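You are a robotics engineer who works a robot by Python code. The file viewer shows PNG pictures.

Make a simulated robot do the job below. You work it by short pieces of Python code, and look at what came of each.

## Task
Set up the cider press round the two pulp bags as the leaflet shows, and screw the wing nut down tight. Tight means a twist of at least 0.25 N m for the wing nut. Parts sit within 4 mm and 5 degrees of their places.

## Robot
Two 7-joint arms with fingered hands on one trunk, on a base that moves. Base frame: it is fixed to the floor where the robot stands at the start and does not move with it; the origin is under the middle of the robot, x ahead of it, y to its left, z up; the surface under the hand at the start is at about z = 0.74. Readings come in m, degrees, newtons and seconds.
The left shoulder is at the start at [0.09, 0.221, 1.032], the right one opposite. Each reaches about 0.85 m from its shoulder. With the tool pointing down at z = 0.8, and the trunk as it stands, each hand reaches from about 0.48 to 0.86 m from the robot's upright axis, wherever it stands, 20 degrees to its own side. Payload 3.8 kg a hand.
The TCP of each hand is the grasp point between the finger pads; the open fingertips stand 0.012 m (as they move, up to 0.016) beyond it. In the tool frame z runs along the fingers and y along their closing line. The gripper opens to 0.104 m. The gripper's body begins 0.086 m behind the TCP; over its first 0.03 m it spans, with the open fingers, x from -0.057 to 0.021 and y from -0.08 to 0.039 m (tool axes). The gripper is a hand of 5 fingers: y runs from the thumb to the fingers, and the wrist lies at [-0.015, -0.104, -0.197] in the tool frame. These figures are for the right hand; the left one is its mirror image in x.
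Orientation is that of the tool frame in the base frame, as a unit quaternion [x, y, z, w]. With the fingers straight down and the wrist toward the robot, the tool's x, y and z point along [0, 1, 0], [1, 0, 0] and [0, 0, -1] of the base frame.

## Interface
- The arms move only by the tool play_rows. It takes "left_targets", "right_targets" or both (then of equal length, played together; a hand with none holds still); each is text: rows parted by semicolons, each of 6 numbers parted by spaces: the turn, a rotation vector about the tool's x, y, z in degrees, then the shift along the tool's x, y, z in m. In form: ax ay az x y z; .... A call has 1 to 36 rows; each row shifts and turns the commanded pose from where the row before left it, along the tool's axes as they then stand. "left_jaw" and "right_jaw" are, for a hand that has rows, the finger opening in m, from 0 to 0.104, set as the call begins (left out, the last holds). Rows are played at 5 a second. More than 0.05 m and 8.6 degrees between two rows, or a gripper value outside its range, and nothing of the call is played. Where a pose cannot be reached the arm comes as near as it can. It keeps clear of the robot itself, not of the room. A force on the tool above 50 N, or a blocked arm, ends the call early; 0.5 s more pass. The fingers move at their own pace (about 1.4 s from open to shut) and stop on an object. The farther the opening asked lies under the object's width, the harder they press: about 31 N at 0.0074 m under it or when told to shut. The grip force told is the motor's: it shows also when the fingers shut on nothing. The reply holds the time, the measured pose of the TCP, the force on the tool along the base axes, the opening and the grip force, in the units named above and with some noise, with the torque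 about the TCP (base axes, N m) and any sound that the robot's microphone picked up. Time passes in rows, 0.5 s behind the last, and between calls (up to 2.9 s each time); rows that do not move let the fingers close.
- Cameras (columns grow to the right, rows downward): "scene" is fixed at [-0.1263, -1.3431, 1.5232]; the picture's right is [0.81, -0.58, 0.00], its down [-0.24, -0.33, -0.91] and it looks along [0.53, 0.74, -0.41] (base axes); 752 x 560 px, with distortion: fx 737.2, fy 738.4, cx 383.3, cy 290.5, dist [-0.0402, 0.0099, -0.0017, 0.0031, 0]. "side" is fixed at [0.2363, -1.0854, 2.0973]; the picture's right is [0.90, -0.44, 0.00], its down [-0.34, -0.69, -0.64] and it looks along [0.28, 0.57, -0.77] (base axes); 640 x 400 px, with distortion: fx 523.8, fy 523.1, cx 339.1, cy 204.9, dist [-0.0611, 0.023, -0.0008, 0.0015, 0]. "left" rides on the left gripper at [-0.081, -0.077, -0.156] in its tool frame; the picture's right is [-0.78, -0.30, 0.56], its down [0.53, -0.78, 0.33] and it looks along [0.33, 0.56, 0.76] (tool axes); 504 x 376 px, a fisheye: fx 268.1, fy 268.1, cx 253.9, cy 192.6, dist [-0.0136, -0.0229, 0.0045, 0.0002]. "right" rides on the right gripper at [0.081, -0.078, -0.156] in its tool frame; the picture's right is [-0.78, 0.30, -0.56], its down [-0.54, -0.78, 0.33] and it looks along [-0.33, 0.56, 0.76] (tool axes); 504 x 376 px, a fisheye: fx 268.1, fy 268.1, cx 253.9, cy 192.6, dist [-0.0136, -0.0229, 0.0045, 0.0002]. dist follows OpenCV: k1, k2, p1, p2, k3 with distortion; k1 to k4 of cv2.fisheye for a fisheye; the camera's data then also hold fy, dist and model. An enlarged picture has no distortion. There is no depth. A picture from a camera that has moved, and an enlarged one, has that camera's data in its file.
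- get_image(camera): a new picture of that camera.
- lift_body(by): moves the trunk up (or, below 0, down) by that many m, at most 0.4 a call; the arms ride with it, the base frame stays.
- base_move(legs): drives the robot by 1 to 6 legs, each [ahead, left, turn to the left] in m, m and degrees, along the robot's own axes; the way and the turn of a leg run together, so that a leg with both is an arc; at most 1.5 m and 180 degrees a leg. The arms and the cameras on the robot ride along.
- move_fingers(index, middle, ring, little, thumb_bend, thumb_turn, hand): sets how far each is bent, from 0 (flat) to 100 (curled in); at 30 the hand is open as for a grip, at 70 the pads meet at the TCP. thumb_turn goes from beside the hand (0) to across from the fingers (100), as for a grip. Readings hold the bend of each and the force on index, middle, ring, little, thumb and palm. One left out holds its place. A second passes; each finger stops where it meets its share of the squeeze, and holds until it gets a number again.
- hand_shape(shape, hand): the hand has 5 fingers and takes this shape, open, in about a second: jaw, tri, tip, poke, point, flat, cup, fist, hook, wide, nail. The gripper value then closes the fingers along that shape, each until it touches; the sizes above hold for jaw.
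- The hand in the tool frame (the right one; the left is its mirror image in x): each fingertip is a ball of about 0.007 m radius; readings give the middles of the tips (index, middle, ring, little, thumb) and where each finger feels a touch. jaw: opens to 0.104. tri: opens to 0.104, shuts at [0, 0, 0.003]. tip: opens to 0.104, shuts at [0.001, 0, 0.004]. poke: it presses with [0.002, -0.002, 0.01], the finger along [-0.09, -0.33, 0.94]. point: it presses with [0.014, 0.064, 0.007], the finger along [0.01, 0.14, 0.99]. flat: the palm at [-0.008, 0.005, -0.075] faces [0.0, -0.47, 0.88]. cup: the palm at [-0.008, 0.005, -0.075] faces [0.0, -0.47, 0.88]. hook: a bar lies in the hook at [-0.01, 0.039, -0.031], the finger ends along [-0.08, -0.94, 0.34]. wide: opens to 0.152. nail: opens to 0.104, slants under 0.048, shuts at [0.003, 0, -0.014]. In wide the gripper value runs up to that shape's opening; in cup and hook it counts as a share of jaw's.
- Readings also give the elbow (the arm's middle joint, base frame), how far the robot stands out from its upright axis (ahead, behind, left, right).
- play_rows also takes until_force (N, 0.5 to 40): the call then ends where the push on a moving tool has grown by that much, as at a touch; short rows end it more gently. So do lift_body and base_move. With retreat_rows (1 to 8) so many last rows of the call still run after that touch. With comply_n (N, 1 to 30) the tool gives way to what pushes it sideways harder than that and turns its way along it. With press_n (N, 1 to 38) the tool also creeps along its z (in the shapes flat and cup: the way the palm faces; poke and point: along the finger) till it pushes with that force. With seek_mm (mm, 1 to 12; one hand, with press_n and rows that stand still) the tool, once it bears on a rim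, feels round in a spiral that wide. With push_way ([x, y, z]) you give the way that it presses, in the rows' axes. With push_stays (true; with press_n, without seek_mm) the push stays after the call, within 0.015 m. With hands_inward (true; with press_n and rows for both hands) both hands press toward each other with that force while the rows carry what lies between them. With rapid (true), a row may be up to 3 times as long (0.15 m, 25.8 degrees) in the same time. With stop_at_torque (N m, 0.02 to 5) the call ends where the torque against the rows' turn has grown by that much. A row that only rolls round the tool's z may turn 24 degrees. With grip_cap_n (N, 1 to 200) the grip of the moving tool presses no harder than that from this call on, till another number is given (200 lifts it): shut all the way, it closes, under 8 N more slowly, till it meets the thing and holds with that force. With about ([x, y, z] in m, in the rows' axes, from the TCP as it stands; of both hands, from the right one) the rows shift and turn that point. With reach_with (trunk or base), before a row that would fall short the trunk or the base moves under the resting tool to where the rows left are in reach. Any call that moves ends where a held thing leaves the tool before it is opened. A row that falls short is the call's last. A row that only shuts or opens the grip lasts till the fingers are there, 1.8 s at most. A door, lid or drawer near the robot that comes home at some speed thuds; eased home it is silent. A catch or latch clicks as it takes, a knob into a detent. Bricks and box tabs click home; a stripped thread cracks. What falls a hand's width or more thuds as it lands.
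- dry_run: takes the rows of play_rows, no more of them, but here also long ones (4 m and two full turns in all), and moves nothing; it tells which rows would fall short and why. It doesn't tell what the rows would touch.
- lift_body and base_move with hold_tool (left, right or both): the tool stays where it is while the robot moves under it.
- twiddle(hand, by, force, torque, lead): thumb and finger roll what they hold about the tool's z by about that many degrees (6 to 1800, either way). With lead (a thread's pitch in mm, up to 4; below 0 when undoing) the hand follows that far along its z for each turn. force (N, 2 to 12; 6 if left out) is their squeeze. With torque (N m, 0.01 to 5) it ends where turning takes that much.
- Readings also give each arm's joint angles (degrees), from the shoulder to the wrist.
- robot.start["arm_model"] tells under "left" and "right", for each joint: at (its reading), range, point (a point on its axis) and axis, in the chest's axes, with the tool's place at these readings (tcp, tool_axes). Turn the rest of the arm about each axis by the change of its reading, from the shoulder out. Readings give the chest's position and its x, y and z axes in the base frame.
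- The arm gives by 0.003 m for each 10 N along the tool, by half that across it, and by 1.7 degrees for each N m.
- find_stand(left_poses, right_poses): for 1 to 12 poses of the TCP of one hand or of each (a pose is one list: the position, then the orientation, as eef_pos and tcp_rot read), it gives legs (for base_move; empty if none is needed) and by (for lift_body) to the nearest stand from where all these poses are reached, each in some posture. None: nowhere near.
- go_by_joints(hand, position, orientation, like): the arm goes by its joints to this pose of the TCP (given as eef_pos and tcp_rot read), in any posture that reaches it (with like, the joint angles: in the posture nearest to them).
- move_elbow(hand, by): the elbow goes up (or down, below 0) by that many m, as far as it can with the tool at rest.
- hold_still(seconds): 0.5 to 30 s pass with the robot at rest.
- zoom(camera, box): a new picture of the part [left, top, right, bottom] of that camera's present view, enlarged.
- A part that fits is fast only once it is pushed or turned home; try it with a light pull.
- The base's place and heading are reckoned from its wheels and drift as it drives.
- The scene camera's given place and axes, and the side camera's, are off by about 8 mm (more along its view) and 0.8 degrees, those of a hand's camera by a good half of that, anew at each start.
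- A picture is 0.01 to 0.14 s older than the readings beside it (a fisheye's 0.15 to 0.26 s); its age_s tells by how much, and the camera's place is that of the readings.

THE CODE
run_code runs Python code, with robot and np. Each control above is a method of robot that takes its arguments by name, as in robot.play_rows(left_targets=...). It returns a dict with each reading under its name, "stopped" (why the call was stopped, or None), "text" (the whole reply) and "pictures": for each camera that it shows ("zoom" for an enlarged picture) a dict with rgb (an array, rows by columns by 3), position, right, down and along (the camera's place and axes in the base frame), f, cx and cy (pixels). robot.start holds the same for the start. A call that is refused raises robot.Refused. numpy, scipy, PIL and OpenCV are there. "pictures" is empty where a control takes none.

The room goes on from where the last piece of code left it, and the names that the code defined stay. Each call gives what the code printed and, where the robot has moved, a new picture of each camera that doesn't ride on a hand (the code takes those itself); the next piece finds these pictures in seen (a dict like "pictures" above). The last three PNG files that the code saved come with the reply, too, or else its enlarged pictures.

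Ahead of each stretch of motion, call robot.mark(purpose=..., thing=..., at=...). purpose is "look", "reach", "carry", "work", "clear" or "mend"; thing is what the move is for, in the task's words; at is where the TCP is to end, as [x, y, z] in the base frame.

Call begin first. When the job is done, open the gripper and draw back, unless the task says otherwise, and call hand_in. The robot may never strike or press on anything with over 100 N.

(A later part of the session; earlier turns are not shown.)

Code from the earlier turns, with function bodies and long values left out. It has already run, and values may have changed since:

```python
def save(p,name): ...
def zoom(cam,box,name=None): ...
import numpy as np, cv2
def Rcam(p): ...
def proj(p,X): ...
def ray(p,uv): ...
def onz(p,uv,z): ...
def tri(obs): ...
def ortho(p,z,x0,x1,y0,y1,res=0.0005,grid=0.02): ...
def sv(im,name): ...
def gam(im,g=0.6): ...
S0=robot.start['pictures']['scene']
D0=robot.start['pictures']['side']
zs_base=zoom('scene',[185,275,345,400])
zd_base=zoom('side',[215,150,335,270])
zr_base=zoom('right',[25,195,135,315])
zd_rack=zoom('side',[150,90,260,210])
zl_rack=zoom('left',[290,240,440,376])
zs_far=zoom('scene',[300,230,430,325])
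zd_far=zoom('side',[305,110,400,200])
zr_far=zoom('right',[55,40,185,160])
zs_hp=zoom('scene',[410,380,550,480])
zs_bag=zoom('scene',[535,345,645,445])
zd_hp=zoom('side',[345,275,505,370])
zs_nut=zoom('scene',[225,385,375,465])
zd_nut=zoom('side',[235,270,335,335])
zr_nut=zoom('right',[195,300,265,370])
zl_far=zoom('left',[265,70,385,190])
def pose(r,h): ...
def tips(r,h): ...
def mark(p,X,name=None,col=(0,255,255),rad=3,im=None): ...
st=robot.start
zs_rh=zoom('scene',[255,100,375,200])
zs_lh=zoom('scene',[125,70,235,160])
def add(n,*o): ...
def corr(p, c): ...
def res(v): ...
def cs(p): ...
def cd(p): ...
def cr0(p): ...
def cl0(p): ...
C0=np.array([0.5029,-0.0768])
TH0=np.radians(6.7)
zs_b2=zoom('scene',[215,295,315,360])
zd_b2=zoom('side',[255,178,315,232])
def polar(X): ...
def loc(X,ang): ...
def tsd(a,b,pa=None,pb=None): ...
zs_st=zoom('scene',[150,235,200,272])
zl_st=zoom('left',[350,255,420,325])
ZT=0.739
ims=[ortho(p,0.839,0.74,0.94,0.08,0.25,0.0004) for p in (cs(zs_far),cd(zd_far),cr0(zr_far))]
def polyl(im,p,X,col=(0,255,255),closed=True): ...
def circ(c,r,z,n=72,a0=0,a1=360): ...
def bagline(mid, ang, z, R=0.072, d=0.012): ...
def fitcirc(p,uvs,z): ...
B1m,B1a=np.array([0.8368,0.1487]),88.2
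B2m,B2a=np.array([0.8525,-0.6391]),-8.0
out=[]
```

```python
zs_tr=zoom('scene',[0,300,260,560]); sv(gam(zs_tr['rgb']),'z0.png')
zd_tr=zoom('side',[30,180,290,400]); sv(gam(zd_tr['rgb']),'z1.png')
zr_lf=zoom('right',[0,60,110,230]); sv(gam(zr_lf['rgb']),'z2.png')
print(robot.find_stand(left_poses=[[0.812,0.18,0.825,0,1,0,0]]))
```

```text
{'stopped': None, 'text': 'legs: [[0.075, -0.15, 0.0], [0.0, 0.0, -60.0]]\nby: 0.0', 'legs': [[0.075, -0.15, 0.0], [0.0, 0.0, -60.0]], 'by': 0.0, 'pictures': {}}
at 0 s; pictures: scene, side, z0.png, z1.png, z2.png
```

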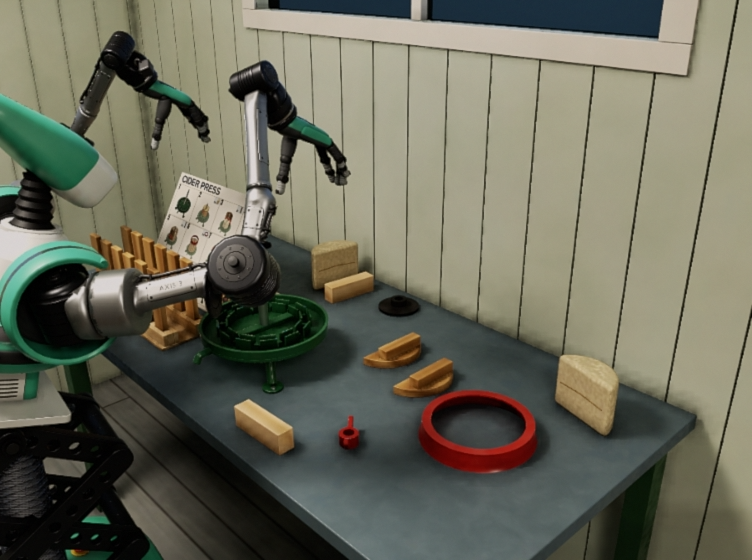

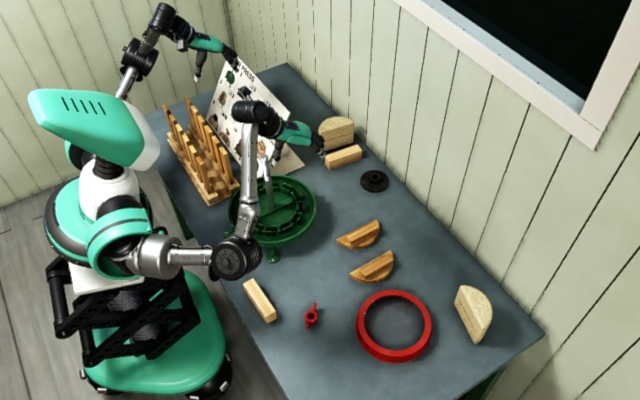

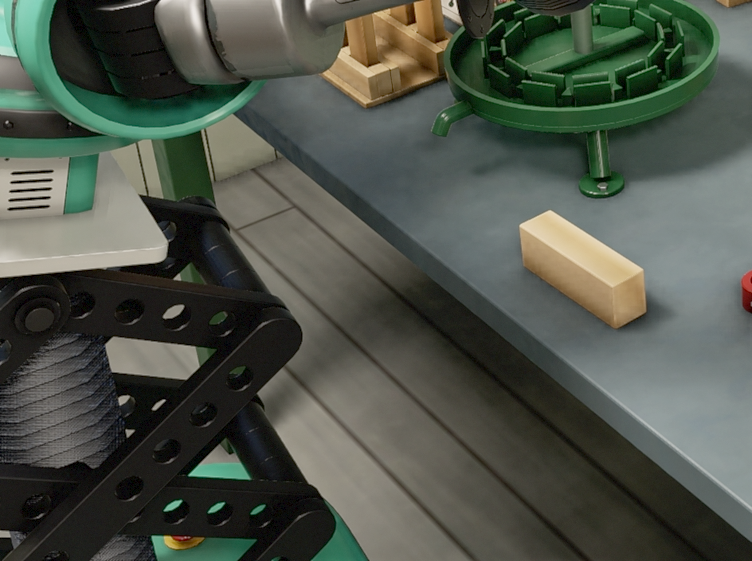

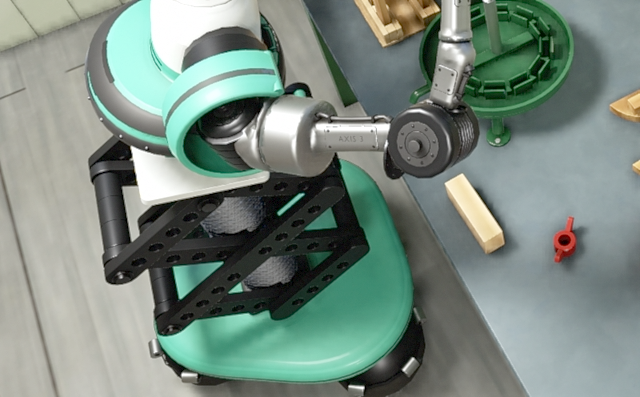

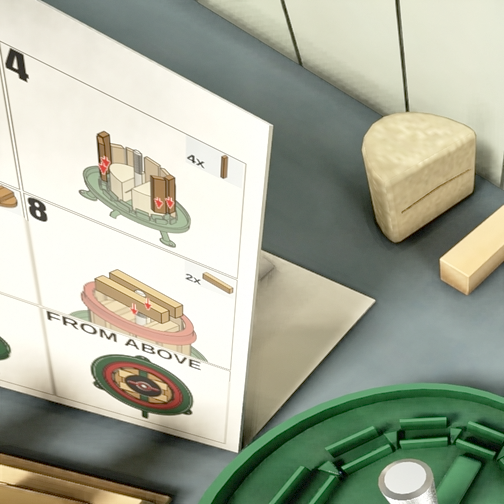

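```python
print('platform',tri([(cs(zs_tr),(165,252)),(cd(zd_tr),(268,174))]))
print('scissor front',tri([(cs(zs_tr),(275,335)),(cd(zd_tr),(333,187))]))
print('scissor front2',tri([(cs(zs_tr),(310,520)),(cd(zd_tr),(355,247))]))
print('rear', onz(cd(zd_tr),(115,275),0.66))
print('table edge',onz(cs(zs_tr),(240,112),ZT),onz(cs(zs_tr),(752,520),ZT),onz(cd(zd_tr),(527,396),ZT))
print('wall',onz(cs(zs_far),(433,290),ZT),onz(cs(zs_far),(752,425),ZT),onz(cs(zs_bag),(752,300),ZT))
open('arm.py','w').write('''
import numpy as np
from scipy.spatial.transform import Rotation as Rot
from scipy.optimize import least_squares
def rodr(a,t):
    K=np.array([[0,-a[2],a[1]],[a[2],0,-a[0]],[-a[1],a[0],0]]); return np.eye(3)+np.sin(t)*K+(1-np.cos(t))*K@K
class Arm:
    def __init__(s,m):
        s.at=np.radians(m['at']); s.rng=np.radians(m['range']); s.pt=np.array(m['point']); s.ax=np.array(m['axis']); s.ax/=np.linalg.norm(s.ax,axis=1)[:,None]
        s.tcp=np.array(m['tcp']); U,S,Vt=np.linalg.svd(np.array(m['tool_axes']).T); s.R0=U@Vt
    def fk(s,q):
        R=np.eye(3); t=np.zeros(3); P=[];A=[]
        for i in range(7):
            P.append(R@s.pt[i]+t); A.append(R@s.ax[i])
            Ri=rodr(s.ax[i],q[i]-s.at[i]); t=R@(s.pt[i]-Ri@s.pt[i])+t; R=R@Ri
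        return R@s.tcp+t,R@s.R0,np.array(P),np.array(A)
    def ik(s,p,R,q0,iters=60,margin=0.03):
        q=np.array(q0,float); lo=s.rng[:,0]+margin; hi=s.rng[:,1]-margin; q=np.clip(q,lo,hi)
        for it in range(iters):
            pc,Rc,P,A=s.fk(q); e=np.r_[p-pc,0.25*Rot.from_matrix(R@Rc.T).as_rotvec()]
            if np.linalg.norm(e)<2e-4: break
            J=np.vstack([np.cross(A,pc-P).T,0.25*A.T]); free=np.ones(7)
            for k in range(3):
                Jf=J*free; dq=Jf.T@np.linalg.solve(Jf@Jf.T+2e-4*np.eye(6),e)
                hit=((q<=lo+1e-9)&(dq<0))|((q>=hi-1e-9)&(dq>0))
                if not hit.any(): break
                free[hit]=0
            dq*=min(1,0.4/max(np.abs(dq).max(),1e-9)); q=np.clip(q+dq,lo,hi)
        return q,np.linalg.norm(e)
''')
exec(open('arm.py').read())
ARM={h:Arm(st['arm_model'][h]) for h in ('left','right')}
CH0=np.array(st['chest position']); CR0=np.array(st['chest axes']).T
for h in ARM:
    p,R,P,A=ARM[h].fk(np.radians(st[h+'_joint angles'])); print(CH0+CR0@p, st[h+'_eef_pos']); print(CH0+P@CR0.T, st[h+'_elbow'])
    best=0
    for q4 in np.arange(2,60,2):
        q=ARM[h].at.copy(); q[3]=np.radians(q4); P=ARM[h].fk(q)[2]; dd=np.linalg.norm(P[5]-P[1])
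        if dd>best: best=dd;b4=q4
    print('max shoulder-wrist',best,b4)
print(robot.dry_run(left_targets='0 0 0 0 0.3 0.3')['text'])
```

```text
platform (array([ 0.0753, -0.1285,  0.7824]), [0.0002, 0.0002])
scissor front (array([ 0.1563, -0.105 ,  0.6449]), [0.0013, 0.0013])
scissor front2 (array([ 0.1506, -0.1185,  0.4376]), [0.0016, 0.0016])
rear [-0.2133 -0.1239  0.66  ]
table edge [0.2215 0.1586 0.739 ] [ 0.322  -0.6445  0.739 ] [ 0.3252 -0.6333  0.739 ]
wall [0.9379 0.1213 0.739 ] [ 0.9616 -0.0806  0.739 ] [ 1.0332 -0.687   0.739 ]
[0.4646 0.18   1.1687] [0.4649, 0.1816, 1.1686]
[[0.0906 0.1506 1.0324]
 [0.0906 0.2196 1.0324]
 [0.1453 0.2837 1.0566]
 [0.2827 0.4163 1.135 ]
 [0.3213 0.357  1.218 ]
 [0.3602 0.1948 1.366 ]
 [0.3932 0.1949 1.3221]] [0.2822, 0.4182, 1.1347]
max shoulder-wrist 0.622762413689208 10
[ 0.5497 -0.21    1.1489] [0.5499, -0.209, 1.1483]
[[ 0.0906 -0.1536  1.0324]
 [ 0.0906 -0.2226  1.0324]
 [ 0.1562 -0.2795  1.0443]
 [ 0.3193 -0.3959  1.0945]
 [ 0.3749 -0.3538  1.1783]
 [ 0.4453 -0.225   1.3462]
 [ 0.4784 -0.225   1.3023]] [0.3173, -0.3926, 1.0949]
max shoulder-wrist 0.6228499328810403 10
every row is in reach
left fingertips at the last pose, as now bent (base frame): [[0.823, 0.176, 0.866], [0.824, 0.193, 0.865], [0.825, 0.21, 0.869], [0.822, 0.225, 0.888], [0.706, 0.181, 0.867]]
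at 0 s; pictures: scene, side
```

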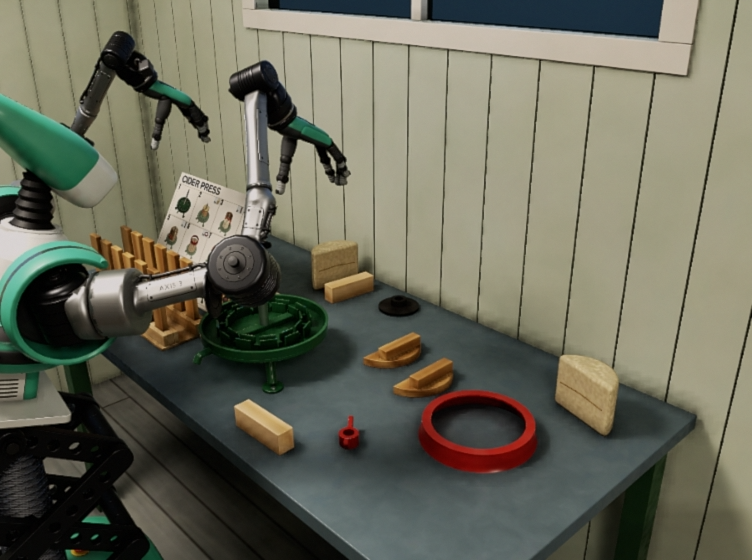

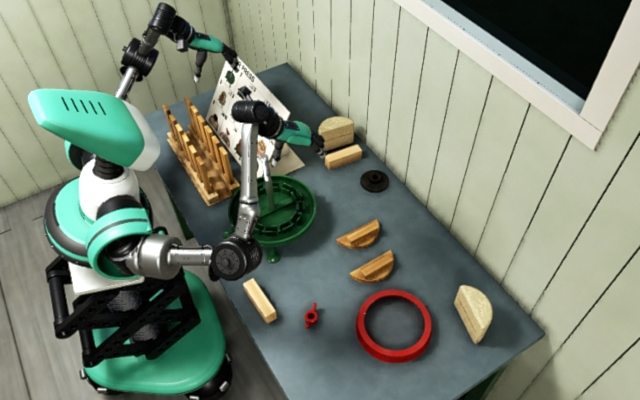

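```python
def ontool(p,uv,r,h,x):
    P,R=pose(r,h); o,d=ray(p,uv); o=R.T@(o-P); d=R.T@d; return o+d*(x-o[0])/d[0]
for nm,uv,x in [('iMCP',(454,210),-0.012),('iPIP',(505,337),-0.018),('iDIP',(535,400),-0.016),('itip',(545,434),-0.006),('tbase',(288,180),0.0),('tMCP',(252,318),0.0),('tIP',(238,420),-0.008),('ttip',(222,477),0),
                ('tb_l',(240,195),0),('tb_r',(326,215),0),('t_l',(231,270),0),('t_r',(315,275),0),('back0',(240,63),0),('back1',(445,180),0),('palm0',(140,143),-0.02),('palm1',(330,215),-0.022),('palm2',(425,238),-0.022),('flange_a',(100,133),0.015),('flange_b',(237,35),0.015)]:
    print(nm,ontool(cs(zs_lh),uv,st,'left',x))
print('right')
for nm,uv,x in [('iPIP',(448,338),0.0),('iDIP',(460,410),0.0),('itip',(471,444),0.006),('lMCP',(462,245),-0.05),('lPIP',(514,338),-0.053),('lDIP',(540,386),-0.051),('ltip',(556,412),-0.043),('tMCP',(214,335),0),('tIP',(208,445),-0.008),('ttip',(186,510),0),('tb',(238,215),0)]:
    print(nm,ontool(cs(zs_rh),uv,st,'right',x))
zs_w=zoom('scene',[215,50,365,200]); sv(gam(zs_w['rgb']),'z0.png')
zs_w2=zoom('scene',[60,20,230,160]); sv(gam(zs_w2['rgb']),'z1.png')
zd_w=zoom('side',[110,0,250,100]); sv(gam(zd_w['rgb']),'z2.png')
```

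```text
iMCP [-0.012   0.0311 -0.0794]
iPIP [-0.018   0.0422 -0.0353]
iDIP [-0.016   0.0517 -0.0116]
itip [-0.006   0.0583  0.0032]
tbase [ 0.     -0.0218 -0.0936]
tMCP [ 0.     -0.0404 -0.0493]
tIP [-0.008  -0.0528 -0.0174]
ttip [ 0.     -0.0582  0.0029]
tb_l [-0.     -0.0391 -0.0904]
tb_r [ 0.     -0.01   -0.0805]
t_l [ 0.     -0.0455 -0.0661]
t_r [ 0.     -0.0165 -0.061 ]
back0 [ 0.     -0.0333 -0.1332]
back1 [ 0.      0.034  -0.0876]
palm0 [-0.02   -0.0774 -0.1141]
palm1 [-0.022  -0.017  -0.0844]
palm2 [-0.022   0.0155 -0.073 ]
flange_a [ 0.015  -0.0785 -0.113 ]
flange_b [ 0.015  -0.0276 -0.1402]
right
iPIP [ 0.      0.0438 -0.0374]
iDIP [ 0.      0.0475 -0.0123]
itip [0.006  0.0553 0.0021]
lMCP [-0.05    0.0186 -0.0813]
lPIP [-0.053   0.0352 -0.0495]
lDIP [-0.051   0.046  -0.0317]
ltip [-0.043   0.0574 -0.0194]
tMCP [ 0.     -0.0442 -0.0521]
tIP [-0.008  -0.0532 -0.0193]
ttip [ 0.     -0.0582  0.0032]
tb [ 0.     -0.0331 -0.089 ]
at 0 s; pictures: z0.png, z1.png, z2.png
```

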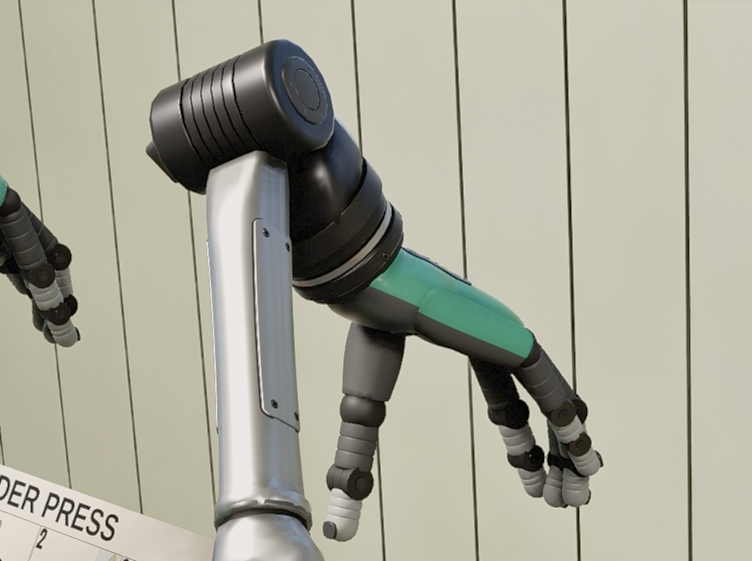

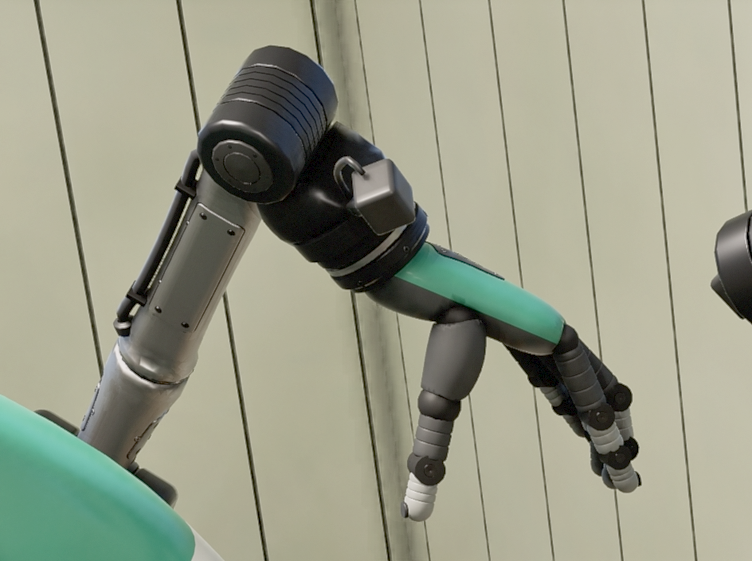

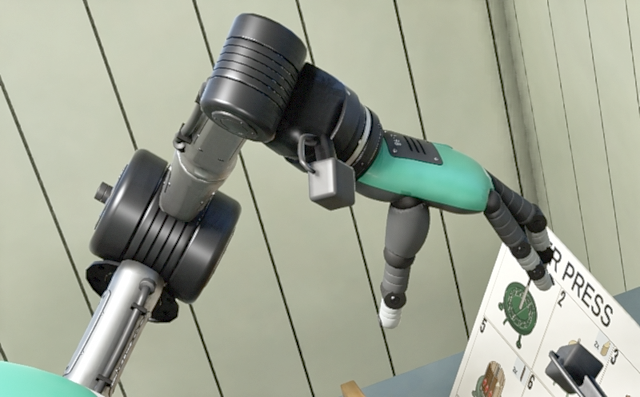

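```python
open('col.py','w').write('''
import numpy as np
def Rz(d): a=np.radians(d); return np.array([[np.cos(a),-np.sin(a),0],[np.sin(a),np.cos(a),0],[0,0,1.]])
def Ry(d): a=np.radians(d); return np.array([[np.cos(a),0,np.sin(a)],[0,1,0],[-np.sin(a),0,np.cos(a)]])
def Rx(d): a=np.radians(d); return np.array([[1,0,0],[0,np.cos(a),-np.sin(a)],[0,np.sin(a),np.cos(a)]])
DOWN=np.array([[0,1,0],[1,0,0],[0,0,-1.]]).T
def ori(yaw,ty=0,tx=0):
    # yaw: heading of tool y; ty: turn about tool y; tx: turn about tool x
    return Rz(yaw)@DOWN@Ry(ty)@Rx(tx)
def caps(a,b,ra,rb,n=None):
    a=np.array(a,float); b=np.array(b,float); n=n or max(2,int(np.linalg.norm(b-a)/(0.6*min(ra,rb)))+1)
    t=np.linspace(0,1,n)[:,None]; return np.c_[a+(b-a)*t,ra+(rb-ra)*t]
def handS(h,w,parts=False):
    S={}
    yt=w/2+0.007
    for nm,xm,xt,ym,zm,zt in [('index',0.007,0.006,0.030,-0.080,0.004),('middle',-0.011,-0.011,0.030,-0.081,0.004),('ring',-0.029,-0.028,0.027,-0.082,0.0),('little',-0.048,-0.043,0.020,-0.082,-0.016)]:
        S[nm]=caps([xm,ym,zm],[xt,yt,zt],0.0097,0.0075)
    ym=-0.022+(-yt+0.022)*0.46-0.002
    S['thumb']=np.vstack([caps([0.006,-0.022,-0.094],[0.004,ym,-0.06],0.015,0.014),caps([0.003,ym,-0.05],[0,-yt,0.003],0.011,0.008)])
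    S['palm']=np.vstack([caps([x,-0.05,-0.120],[x,0.022,-0.086],0.017,0.013) for x in (0.006,-0.01,-0.026,-0.043)])
    S['flange']=caps([-0.015,-0.06,-0.139],[-0.015,-0.104,-0.197],0.036,0.04)
    S['cam']=np.array([[0.086,-0.086,-0.167,0.026]])
    if h=='left':
        for k in S: S[k][:,0]*=-1
    return S if parts else np.vstack(list(S.values()))
def place(S,p,R): return np.c_[S[:,:3]@R.T+p,S[:,3]]
def armS(P,A):
    return np.vstack([caps(P[1],P[2],0.06,0.055),caps(P[2],P[3],0.045,0.035),caps(P[3]-0.025*A[3],P[3]+0.025*A[3],0.06,0.06),caps(P[3],P[4],0.04,0.04),caps(P[4],P[5],0.036,0.03),caps(P[5]-0.02*A[5],P[5]+0.02*A[5],0.038,0.038)])
def dbox(S,c,R,hs):
    q=np.abs((S[:,:3]-c)@R)-hs; return np.linalg.norm(np.maximum(q,0),axis=1)+np.minimum(q.max(1),0)-S[:,3]
def dcyl(S,c,r,z0,z1,ri=None):
    rr=np.linalg.norm(S[:,:2]-c[:2],axis=1); a=rr-r if ri is None else np.maximum(rr-r,ri-rr)
    q=np.c_[a,np.maximum(S[:,2]-z1,z0-S[:,2])]; return np.linalg.norm(np.maximum(q,0),axis=1)+np.minimum(q.max(1),0)-S[:,3]
''')
exec(open('col.py').read())
RT=Rz(6.7)
lf_b=np.array([0.5061,0.0925,0.742]); lf_t=np.array([0.6561,0.1143,1.0015]); e3=(lf_t-lf_b); Ln=np.linalg.norm(e3); e3/=Ln; e2=RT[:,1]-e3*(RT[:,1]@e3); e2/=np.linalg.norm(e2); LFR=np.c_[np.cross(e2,e3),e2,e3]
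def env(S,cage=False,rack=True):
    D={}
    D['spindle']=dcyl(S,C0,0.01,0.8,1.052).min()
    D['base']=dcyl(S,C0,0.138,0.74,0.832).min()
    D['leaflet']=dbox(S,(lf_b+lf_t)/2+0.2*e2,LFR,np.array([0.004,0.2,Ln/2])).min()
    if rack: D['rack']=dbox(S,np.array([0.37,0.279,0.828]),RT,np.array([0.048,0.17,0.089])).min()
    D['wall']=(((np.array([0.9379,0.1213,0])-S[:,:3])@RT[:,0])-S[:,3]).min()
    D['table']=dbox(S,np.array([0.5925,-0.02,0.72]),RT,np.array([0.35,0.8,0.019])).min()
    if cage: D['cage']=dcyl(S,C0,0.102,0.8,0.985,0.081).min()
    return D
def chest(b):
    x,y,hd,lift=b; return np.array([x,y,lift])+Rz(hd)@CH0, Rz(hd)@CR0
rng=np.random.default_rng(0)
def sols(h,b,p,R,n=14,seeds=None):
    c,Rc=chest(b); pl=Rc.T@(np.array(p)-c); Rl=Rc.T@R; A=ARM[h]; out=[]
    w=pl+Rl@np.array([0.015 if h=='left' else -0.015,-0.104,-0.197])
    if np.linalg.norm(w-A.pt[1])>0.622: return out
    for i in range(n):
        q0=seeds[i] if seeds is not None and i<len(seeds) else rng.uniform(A.rng[:,0],A.rng[:,1])*np.array([1,1,0.8,1,0.8,0.8,0.8])
        q,e=A.ik(pl,Rl,q0)
        if e<1e-3: out.append(q)
    return out
def worldarm(h,b,q):
    c,Rc=chest(b); p,R,P,A=ARM[h].fk(q); return c+P@Rc.T, A@Rc.T
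def margin(h,q): return np.degrees(np.minimum(q-ARM[h].rng[:,0],ARM[h].rng[:,1]-q)).min()
def report(h,b,p,R,w=0.06,n=20,top=3,**kw):
    L=[]
    for q in sols(h,b,p,R,n):
        P,A=worldarm(h,b,q); D=env(armS(P,A),**kw); k=min(D,key=D.get); L.append((min(margin(h,q)/300,D[k]),margin(h,q),k,D[k],q,P[3]))
    L.sort(key=lambda t:-t[0])
    for t in L[:top]: print('   m%.0f %s %.3f'%t[1:4],np.round(np.degrees(t[4])),np.round(t[5],2))
    if not L: print('   none')
    return L
def PL(u,v,z): return np.r_[C0+RT[:2,:2]@np.array([u,v]),z]
# bag 1 with left hand, thumb on the flat, near end
for ty in (-20,20):
    R=ori(96.7,ty); print(ty,R[:,2])
for u,ty in [(-0.025,-20),(-0.025,-12),(-0.028,-15)]:
    R=ori(96.7,ty); S=place(handS('left',0.064),PL(u,0.04,0.897),R); print(u,ty,{k:round(v,3) for k,v in env(S).items()})
R1=ori(88.2,-20); p1=np.array([0.813,0.178,0.827]); print({k:round(v,3) for k,v in env(place(handS('left',0.08),p1,R1)).items()})
for b in [(0.0,0,0,0),(0.03,-0.15,-15,0),(0.03,-0.15,-15,0.1),(0.03,-0.15,-15,0.2),(0.04,-0.25,-15,0.1),(0.04,-0.25,-15,0.2),(0.02,-0.2,-30,0.2)]:
    print(b); report('left',b,p1,R1,top=2); print('  place'); report('left',b,PL(-0.025,0.04,0.897),ori(96.7,-20),top=2)
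```

```text
-20 [ 0.3397  0.0399 -0.9397]
20 [-0.3397 -0.0399 -0.9397]
-0.025 -20 {'spindle': np.float64(0.006), 'base': np.float64(0.048), 'leaflet': np.float64(0.134), 'rack': np.float64(0.112), 'wall': np.float64(0.43), 'table': np.float64(0.141)}
-0.025 -12 {'spindle': np.float64(0.006), 'base': np.float64(0.051), 'leaflet': np.float64(0.134), 'rack': np.float64(0.112), 'wall': np.float64(0.405), 'table': np.float64(0.144)}
-0.028 -15 {'spindle': np.float64(0.009), 'base': np.float64(0.05), 'leaflet': np.float64(0.136), 'rack': np.float64(0.112), 'wall': np.float64(0.417), 'table': np.float64(0.143)}
{'spindle': np.float64(0.223), 'base': np.float64(0.176), 'leaflet': np.float64(0.039), 'rack': np.float64(0.267), 'wall': np.float64(0.081), 'table': np.float64(0.071)}
(0.0, 0, 0, 0)
   none
  place
   m7 spindle 0.066 [ 138.   -7. -111.   88.  -72.  108.    6.] [0.34 0.15 1.17]
   m2 spindle 0.066 [ 132.   -5. -106.   88.  -78.  113.    8.] [0.35 0.16 1.15]
(0.03, -0.15, -15, 0)
   m2 leaflet 0.013 [-42. 145.  18.  65. -85.  62. -48.] [0.43 0.13 1.14]
   m9 leaflet 0.004 [-47. 138.  34.  65.  81. -70. 132.] [0.43 0.16 1.11]
  place
   m7 spindle 0.067 [ 151.   40. -124.  133.  -76.  108.   17.] [0.39 0.16 1.19]
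   m7 spindle 0.067 [ 151.   41. -123.  133.  -76.  108.   17.] [0.39 0.16 1.19]
(0.03, -0.15, -15, 0.1)
   m22 spindle 0.025 [ 68.  -1.  41.  59. -62. -72.  78.] [ 0.41 -0.01  0.97]
   m18 spindle 0.015 [  72.   -5.   48.   59.  111.   68. -103.] [ 0.42 -0.03  0.98]
  place
   m9 spindle 0.068 [ 146.   29. -138.  133.   97.  -90. -155.] [0.42 0.1  1.29]
   m8 spindle 0.061 [ 129.   41. -122.  133.   87. -107. -155.] [0.44 0.15 1.21]
(0.03, -0.15, -15, 0.2)
   m22 leaflet 0.028 [ 69.  -1.  54.  43. -75. -57.  90.] [ 0.42 -0.    1.07]
   m24 leaflet 0.026 [ 68.   1.  48.  43. 110.  59. -90.] [0.41 0.   1.06]
  place
   m7 spindle 0.059 [ 106.   41. -119.  126. -111.  108.   27.] [0.45 0.14 1.22]
   m6 spindle 0.058 [ 104.   42. -117.  126. -112.  109.   27.] [0.45 0.15 1.21]
(0.04, -0.25, -15, 0.1)
   m9 leaflet 0.024 [-57. 134.  24.  56. -95.  52. -50.] [0.44 0.08 1.17]
   m6 leaflet 0.030 [-54. 141.  11.  56.  97. -46. 130.] [0.45 0.05 1.18]
  place
   none
(0.04, -0.25, -15, 0.2)
   m19 spindle 0.035 [ 96.  11. 128.  39.  24.  30. -85.] [ 0.47 -0.06  1.16]
   m37 leaflet 0.020 [ 59.  25.  11.  39. -26. -63.  94.] [0.41 0.01 1.06]
  place
   m7 spindle 0.069 [ -47.  132.   27.  137.   66.  -90. -153.] [0.43 0.09 1.3 ]
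   m7 spindle 0.069 [ -47.  132.   27.  137. -114.   90.   27.] [0.43 0.09 1.3 ]
(0.02, -0.2, -30, 0.2)
   m9 leaflet 0.028 [ 103.   63. -138.   53. -109.   50.  -41.] [0.46 0.09 1.2 ]
   m7 leaflet 0.038 [104.  24. 140.  53.   4.  22. -76.] [ 0.5  -0.06  1.2 ]
  place
   m4 spindle 0.064 [ 119.   75. -139.  140.   56. -106. -156.] [0.43 0.14 1.23]
   m4 spindle 0.077 [  -5.  -18.    7.  140.  -58. -104.   98.] [ 0.1  -0.09  0.96]
at 0 s; pictures: none, as the robot has not moved
```

```python
from scipy.spatial.transform import Slerp
print('table corner',onz(cs(S0),(697,417),ZT),onz(cd(D0),(545,334),ZT),onz(cd(D0),(287,63),ZT))
zs_leg=zoom('scene',[560,390,720,560]); sv(gam(zs_leg['rgb']),'z0.png')
def interp(way,dp=0.03,da=7.5):
    out=[]
    for (p0,R0),(p1,R1) in zip(way[:-1],way[1:]):
        rv=Rot.from_matrix(R1@R0.T).as_rotvec(); n=max(1,int(np.ceil(max(np.linalg.norm(p1-p0)/dp,np.degrees(np.linalg.norm(rv))/da))))
        for k in range(1,n+1): out.append((p0+(p1-p0)*k/n,Rot.from_rotvec(rv*k/n).as_matrix()@R0))
    return out
def simpath(h,b,q,poses,w=0.06,center=0.15,**kw):
    c,Rc=chest(b); A=ARM[h]; mid=A.rng.mean(1); half=(A.rng[:,1]-A.rng[:,0])/2; log=[]
    for p,R in poses:
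        x=(q-mid)/half; q0=q-center*x**3
        q,e=A.ik(Rc.T@(p-c),Rc.T@R,q0,margin=0.0)
        P,Ax=worldarm(h,b,q); D=env(armS(P,Ax),**kw); k=min(D,key=D.get); log.append((e,margin(h,q),k,D[k],q,P[3]))
    return log
def summ(log):
    i=int(np.argmin([l_[3] for l_ in log])); return 'err %.3f marg %.0f clear %s %.3f @%d/%d end %s'%(max(l_[0] for l_ in log),min(l_[1] for l_ in log[3:]),log[i][2],log[i][3],i,len(log),np.round(np.degrees(log[-1][4])))
def bodygap(b):
    c=np.array([[0.19,0.135],[0.19,-0.135],[-0.24,0.135],[-0.24,-0.135]])@Rz(b[2])[:2,:2].T+np.array(b[:2])
    return ((np.array([0.2215,0.1586])-c)@np.array([np.cos(np.radians(7.1)),np.sin(np.radians(7.1))])).min()
R1=ori(88.2,-17); p1=np.array([0.815,0.178,0.827])
R2=ori(-83.3,-17); p2=PL(0.022,-0.041,0.897)
print({k:round(v,3) for k,v in env(place(handS('left',0.066),p2,R2)).items()})
for b in [(0.02,-0.15,-15,0.1),(0.02,-0.15,-15,0.15),(0.02,-0.15,-15,0.2),(0.02,-0.22,-20,0.15),(0.03,-0.28,-25,0.15),(0.03,-0.28,-25,0.2),(0.01,-0.15,-30,0.2),(0.02,-0.22,-35,0.2)]:
    q=np.radians(st['left_joint angles']); c,Rc=chest(b); p,R,_,_=ARM['left'].fk(q); p=c+Rc@p; R=Rc@R
    up=np.array([0,0,1.])
    lg=simpath('left',b,q,interp([(p,R),(p1+0.1*up+[-0.02,0,0],R1),(p1,R1)]))
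    lg2=simpath('left',b,lg[-1][4],interp([(p1,R1),(p1+[-0.02,-0.02,0.12],R1),(np.array([0.70,-0.08,1.0]),ori(0,-17)),(np.array([0.58,-0.16,1.0]),R2),(p2+[0,-0.01,0.08],R2),(p2,R2)]))
    print(b,'gap %.3f'%bodygap(b)); print('  ',summ(lg),np.round(lg[-1][5],2)); print('  ',summ(lg2),np.round(lg2[-1][5],2))
```

```text
table corner [ 1.0373 -0.7711  0.739 ] [ 1.0423 -0.7676  0.739 ] [0.8676 0.7131 0.739 ]
{'spindle': np.float64(0.003), 'base': np.float64(0.049), 'leaflet': np.float64(0.114), 'rack': np.float64(0.202), 'wall': np.float64(0.321), 'table': np.float64(0.142)}
(0.02, -0.15, -15, 0.1) gap 0.011
   err 0.000 marg 5 clear leaflet -0.010 @21/22 end [ 87.  43. -75.  49.  38. -81. 119.] [0.42 0.16 1.06]
   err 0.000 marg 17 clear leaflet 0.008 @0/35 end [ 70.  61. -55. 104. 107. -73. -29.] [0.36 0.24 1.05]
(0.02, -0.15, -15, 0.15) gap 0.011
   err 0.000 marg 6 clear leaflet -0.001 @22/23 end [ 83.  39. -75.  41.  36. -75. 120.] [0.43 0.14 1.09]
   err 0.000 marg 21 clear leaflet 0.017 @0/35 end [ 66.  60. -57. 102. 105. -68. -33.] [0.36 0.23 1.09]
(0.02, -0.15, -15, 0.2) gap 0.011
   err 0.000 marg 7 clear leaflet 0.012 @23/24 end [ 80.  31. -74.  26.  35. -67. 119.] [0.43 0.1  1.12]
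   err 0.000 marg 25 clear leaflet 0.026 @0/35 end [ 62.  58. -58.  98. 103. -65. -38.] [0.36 0.23 1.12]
(0.02, -0.22, -20, 0.15) gap 0.016
   err 0.000 marg 5 clear leaflet 0.007 @24/25 end [ 79.  53. -73.  44.  40. -70. 116.] [0.42 0.1  1.1 ]
   err 0.000 marg 27 clear leaflet 0.024 @0/35 end [ 59.  80. -55. 106. 118. -64. -46.] [0.34 0.2  1.14]
(0.03, -0.28, -25, 0.15) gap 0.012
   err 0.000 marg 4 clear leaflet 0.018 @26/27 end [ 75.  66. -74.  46.  48. -63. 114.] [0.43 0.06 1.11]
   err 0.000 marg 31 clear leaflet 0.032 @0/35 end [ 69.  99. -73. 108. 133. -61. -62.] [0.32 0.15 1.2 ]
(0.03, -0.28, -25, 0.2) gap 0.012
   err 0.000 marg 5 clear leaflet 0.027 @27/28 end [ 72.  59. -75.  34.  49. -56. 113.] [0.44 0.03 1.14]
   err 0.000 marg 31 clear leaflet 0.040 @0/35 end [ 62.  95. -73. 104. 133. -56. -67.] [0.34 0.14 1.24]
(0.01, -0.15, -30, 0.2) gap 0.015
   err 0.000 marg 4 clear leaflet 0.014 @26/27 end [ 71.  60. -75.  48.  45. -68. 127.] [0.44 0.13 1.14]
   err 0.000 marg 29 clear leaflet 0.031 @0/35 end [ 54.  85. -60. 107. 120. -50. -46.] [0.38 0.22 1.2 ]
(0.02, -0.22, -35, 0.2) gap 0.015
   err 0.000 marg 3 clear leaflet 0.027 @28/29 end [ 68.  73. -84.  49.  56. -58. 126.] [0.45 0.08 1.17]
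   err 0.000 marg 29 clear leaflet 0.043 @0/35 end [ 74. 103. -89. 109. 135. -49. -65.] [0.36 0.16 1.25]
at 0 s; pictures: z0.png
```

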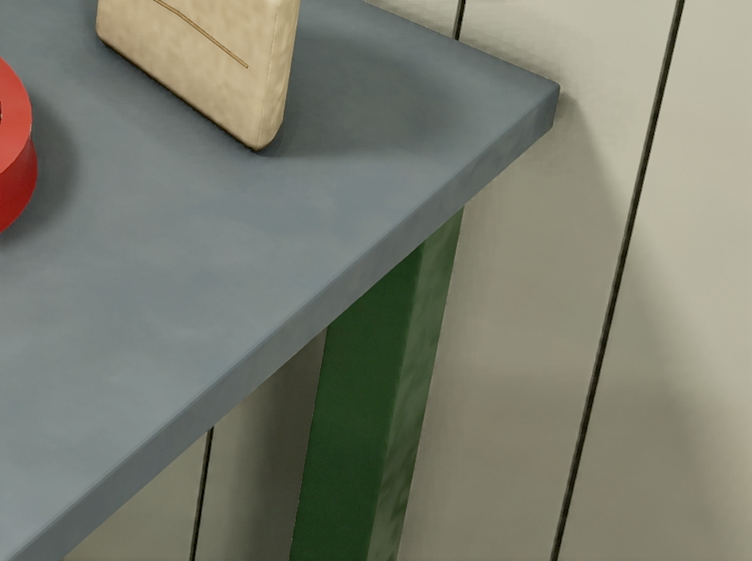

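```python
open('mv.py','w').write('''
from scipy.ndimage import gaussian_filter1d
UP=np.array([0,0,1.])
DR={'R':np.eye(3),'t':np.zeros(3)}   # true world = R*odometry + t
LAST={'r':robot.start}
def keep(r):
    if 'left_eef_pos' in r: LAST['r']=r
    return r
def wpose(h,r=None):
    p,R=pose(r or LAST['r'],h); return DR['R']@p+DR['t'], DR['R']@R
def wtips(h,r=None):
    r=r or LAST['r']; p,R=wpose(h,r); return p+np.array(r[h+'_fingertips'])@R.T
def odo(p): return [round(float(x),4) for x in DR['R'].T@(np.array(p)-DR['t'])]
def mk(purpose,thing,p): robot.mark(purpose=purpose,thing=thing,at=odo(p))
def flow(way,v=0.04,w=7.5,sig=0.7,ease=1.5,n=None):
    # way: list of (p,R[,speed]); returns one pose per row
    T=[0]
    for a,b in zip(way[:-1],way[1:]):
        vv=b[2] if len(b)>2 else v
        ang=np.degrees(Rot.from_matrix(b[1]@a[1].T).magnitude())
        T.append(T[-1]+max(np.linalg.norm(b[0]-a[0])/vv,ang/w,1e-3))
    T=np.array(T); dt=0.05; ts=np.linspace(0,T[-1],max(3,int(T[-1]/dt)+1)); dt=ts[1]
    P=np.stack([np.interp(ts,T,[x[0][k] for x in way]) for k in range(3)],1)
    Q=Slerp(T,Rot.from_matrix([x[1] for x in way]))(np.clip(ts,0,T[-1])).as_quat()
    for i in range(1,len(Q)):
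        if Q[i]@Q[i-1]<0: Q[i]*=-1
    X=np.c_[P,Q]
    if len(way)>2 and sig>0:
        m=len(X)-1; Xp=np.vstack([2*X[0]-X[m:0:-1],X,2*X[-1]-X[-2::-1]]); X=gaussian_filter1d(Xp,sig/dt,axis=0,truncate=2.5,mode='nearest')[m:2*m+1]
    N=n or max(1,int(np.ceil(T[-1]+ease))); e=min(ease,N/2.)
    tt=np.linspace(0,N,N*20+1); sp=np.minimum(1,np.minimum(tt+1e-6,N-tt+1e-6)/max(e,1e-6)); s=np.r_[0,np.cumsum((sp[1:]+sp[:-1])/2)]; s=s/s[-1]*T[-1]
    out=[]
    for k in range(1,N+1):
        x=np.array([np.interp(s[k*20],ts,X[:,j]) for j in range(7)]); out.append((x[:3],Rot.from_quat(x[3:]).as_matrix()))
    out[-1]=(np.array(way[-1][0],float),way[-1][1]); return out
def rowlist(start,poses):
    p0,R0=start[:2]; out=[]
    for p,R in poses:
        out.append(np.r_[np.degrees(Rot.from_matrix(R0.T@R).as_rotvec()),R0.T@(p-p0)]); p0,R0=p,R
    return out
def txt(rows): return '; '.join('%.3f %.3f %.3f %.5f %.5f %.5f'%tuple(r) for r in rows)
def show(h,r=None):
    r=r or LAST['r']; p,R=wpose(h,r)
    print(h,'t=%.1f'%r['time_s'],'stop:',r['stopped'],'p',np.round(p,4),'yaw %.1f'%np.degrees(np.arctan2(R[1,1],R[0,1])),'z',np.round(R[:,2],3),'F',r[h+'_contact_force'],'M',r[h+'_moment'],'w',r[h+'_gripper_width'],'g',r[h+'_grip_force'],r[h+'_finger forces'],'q',r[h+'_joint angles'], 'sound' if 'sound' in r['text'] else '')
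    for ln in r['text'].split('\\n'):
        if ':' not in ln or ln.split(':')[0] not in STD: print('   >>',ln)
STD=set(robot.start.keys())
def plan(h,way,start=None,**kw):
    s0=start or wpose(h); ps=flow([s0]+list(way),**kw); return s0,ps
def dry(h,way,start=None,**kw):
    s0=wpose(h); ps=interp([s0]+[x[:2] for x in way],dp=0.08,da=15); t=robot.dry_run(**{h+'_targets':txt(rowlist(s0,ps))})['text']; print(len(ps),t); return t
def go(h,way,jaw=None,start=None,hold=0,quiet=False,fk={},**kw):
    s0,ps=plan(h,way,start,**fk); rows=rowlist(s0,ps)+[np.zeros(6)]*hold
    while rows:
        a={h+'_targets':txt(rows[:36])}; rows=rows[36:]
        if jaw is not None: a[h+'_jaw']=jaw
        r=keep(robot.play_rows(**a,**kw))
        if r['stopped']: break
    if not quiet: show(h,r)
    return r
def grip(h,w,n=2,quiet=False,**kw):
    r=keep(robot.play_rows(**{h+'_targets':txt([np.zeros(6)]*n),h+'_jaw':w},**kw))
    if not quiet: show(h,r)
    return r
def wbase(r=None):
    x,y,hd=(r or LAST['r'])['robot x, y, heading']; p=DR['R']@np.array([x,y,0])+DR['t']
    return np.array([p[0],p[1],hd+np.degrees(np.arctan2(DR['R'][1,0],DR['R'][0,0]))])
def leg(b0,b1):
    d=Rz(-b0[2])[:2,:2]@(np.array(b1[:2])-np.array(b0[:2])); th=b1[2]-b0[2]; t=np.radians(th)/2
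    a=Rz(-th/2)[:2,:2]@d*(t/np.sin(t) if abs(t)>1e-6 else 1); return [round(float(a[0]),4),round(float(a[1]),4),round(float(th),2)]
def drive(*bs,**kw):
    b0=wbase(); legs=[]
    for b in bs: legs.append(leg(b0,b)); b0=b
    r=keep(robot.base_move(legs=legs,**kw)); print(legs,r['stopped'],wbase()); return r
''')
exec(open('mv.py').read())
R1=ori(88.2,-17); p1=np.array([0.815,0.178,0.827])
mk('reach','pulp bag',p1)
r=keep(robot.lift_body(by=0.18)); print(r['text'])
zs_tr=zoom('scene',[0,300,260,560]); sv(gam(zs_tr['rgb']),'z0.png')
zd_tr=zoom('side',[30,180,290,400]); sv(gam(zd_tr['rgb']),'z1.png')
```

```text
time_s: 2.8
left_eef_pos: [0.4663, 0.1814, 1.3472]
left_tcp_rot: [0.707, 0.708, -0.001, 0.002]
left_contact_force: [-0.4, 0.6, 0.1]
left_moment: [0.04, -0.01, -0.01]
left_gripper_width: 0.1038
left_grip_force: 0.1
left_shape: jaw
left_bend: [30.0, 30.0, 30.0, 30.0, 30.0, 97.0]
left_finger forces: [0.0, 0.0, 0.0, 0.0, 0.1, 0.0]
left_fingertips: [[-0.0062, 0.0577, 0.0028], [0.0105, 0.0588, 0.0045], [0.0282, 0.0602, -0.0006], [0.0436, 0.0575, -0.019], [-0.0003, -0.059, 0.0028]]
left_joint angles: [106.0, 40.2, -49.1, 96.6, 72.6, -115.0, 45.9]
left_elbow: [0.2551, 0.3913, 1.297]
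right_eef_pos: [0.5507, -0.2087, 1.3267]
right_tcp_rot: [0.706, 0.708, 0.001, 0.001]
right_contact_force: [-0.3, -0.4, -0.3]
right_moment: [-0.02, -0.01, -0.02]
right_gripper_width: 0.1037
right_grip_force: 0.1
right_shape: jaw
right_bend: [30.0, 30.0, 30.0, 30.0, 30.0, 97.0]
right_finger forces: [0.0, 0.1, 0.0, 0.0, 0.0, 0.0]
right_fingertips: [[0.0061, 0.0581, 0.0025], [-0.0108, 0.0587, 0.0047], [-0.0284, 0.0586, 0.0006], [-0.0429, 0.0567, -0.0191], [0.0004, -0.0584, 0.0016]]
right_joint angles: [110.5, 40.2, -62.9, 81.2, -107.5, 100.7, -144.4]
right_elbow: [0.2537, -0.3891, 1.3126]
trunk travel left (down, up): [-0.305, 0.151]
robot x, y, heading: [0.0007, 0.0, -0.1]
stands out: [0.627, 0.316, 0.473, 0.467]
chest position: [-0.0113, -0.0002, 1.2328]
chest axes: [[0.998, 0.0, -0.0627], [0.0, 1.0, 0.0], [0.0627, 0.0, 0.998]]
at 3 s; pictures: scene, side, z0.png, z1.png
```

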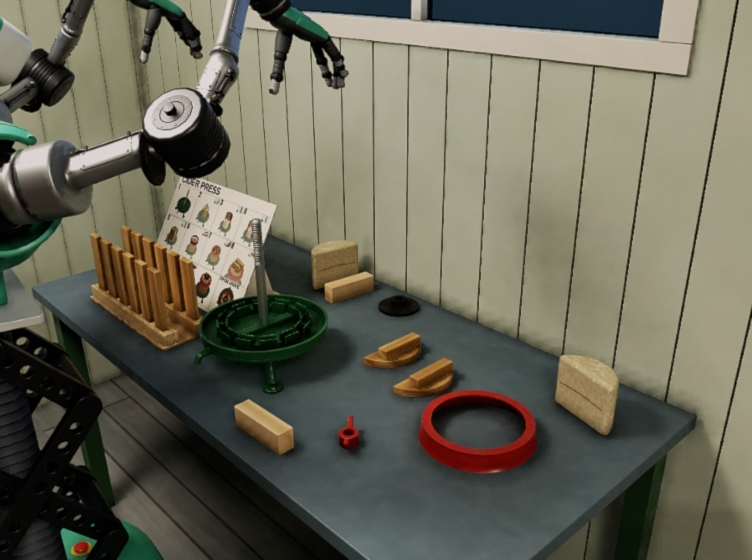

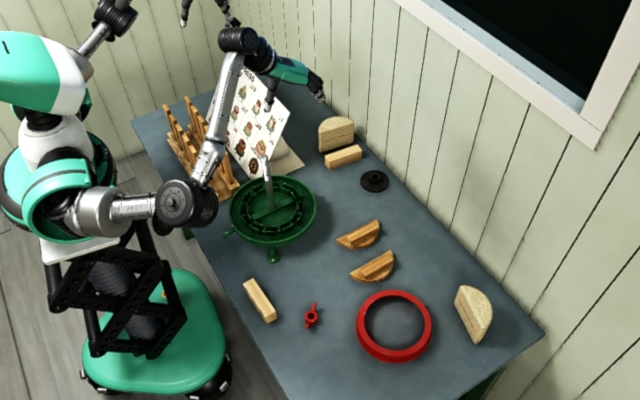

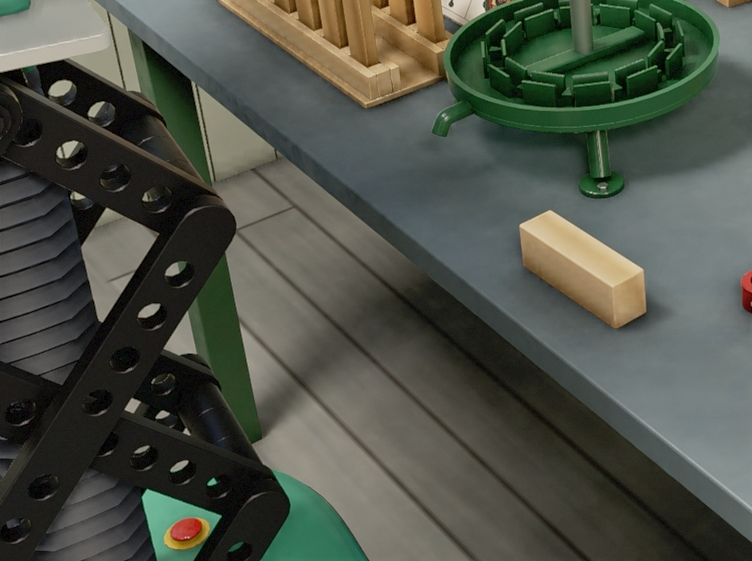

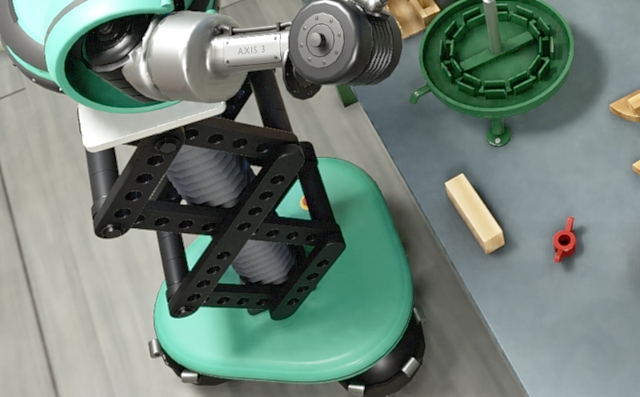

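```python
print('scissor front',tri([(cs(zs_tr),(207,222)),(cd(zd_tr),(290,158))]))
print('scissor front2',tri([(cs(zs_tr),(266,505)),(cd(zd_tr),(335,247))]))
print('platform',tri([(cs(zs_tr),(108,40)),(cd(zd_tr),(223,105))]))
zs_lf=zoom('scene',[150,168,290,315])
# rectified leaflet
def rect(p,a0,a1,b0,b1,res):
    A,B=np.meshgrid(np.arange(a1,a0,-res),np.arange(b1,b0,-res)); X=lf_b+A.reshape(-1,1)*e2+B.reshape(-1,1)*e3
    uv=proj(p,X).astype(np.float32); return cv2.remap(p['rgb'],uv[:,0].reshape(A.shape),uv[:,1].reshape(A.shape),cv2.INTER_CUBIC)
sv(rect(cs(zs_lf),-0.01,0.43,-0.01,0.31,0.0004),'z0.png')
zs_lf2=zoom('scene',[205,250,255,305]); sv(rect(cs(zs_lf2),-0.0,0.13,0.0,0.19,0.0002),'z1.png')
zd_lf2=zoom('side',[240,130,280,185]); sv(rect(cd(zd_lf2),-0.0,0.13,0.0,0.19,0.0002),'z2.png')
```

```text
scissor front (array([ 0.1152, -0.1194,  0.7915]), [0.0008, 0.0008])
scissor front2 (array([ 0.1158, -0.1248,  0.4801]), [0.0014, 0.0014])
platform (array([ 0.0673, -0.1298,  0.9851]), [0.0005, 0.0005])
at 3 s; pictures: z0.png, z1.png, z2.png
```

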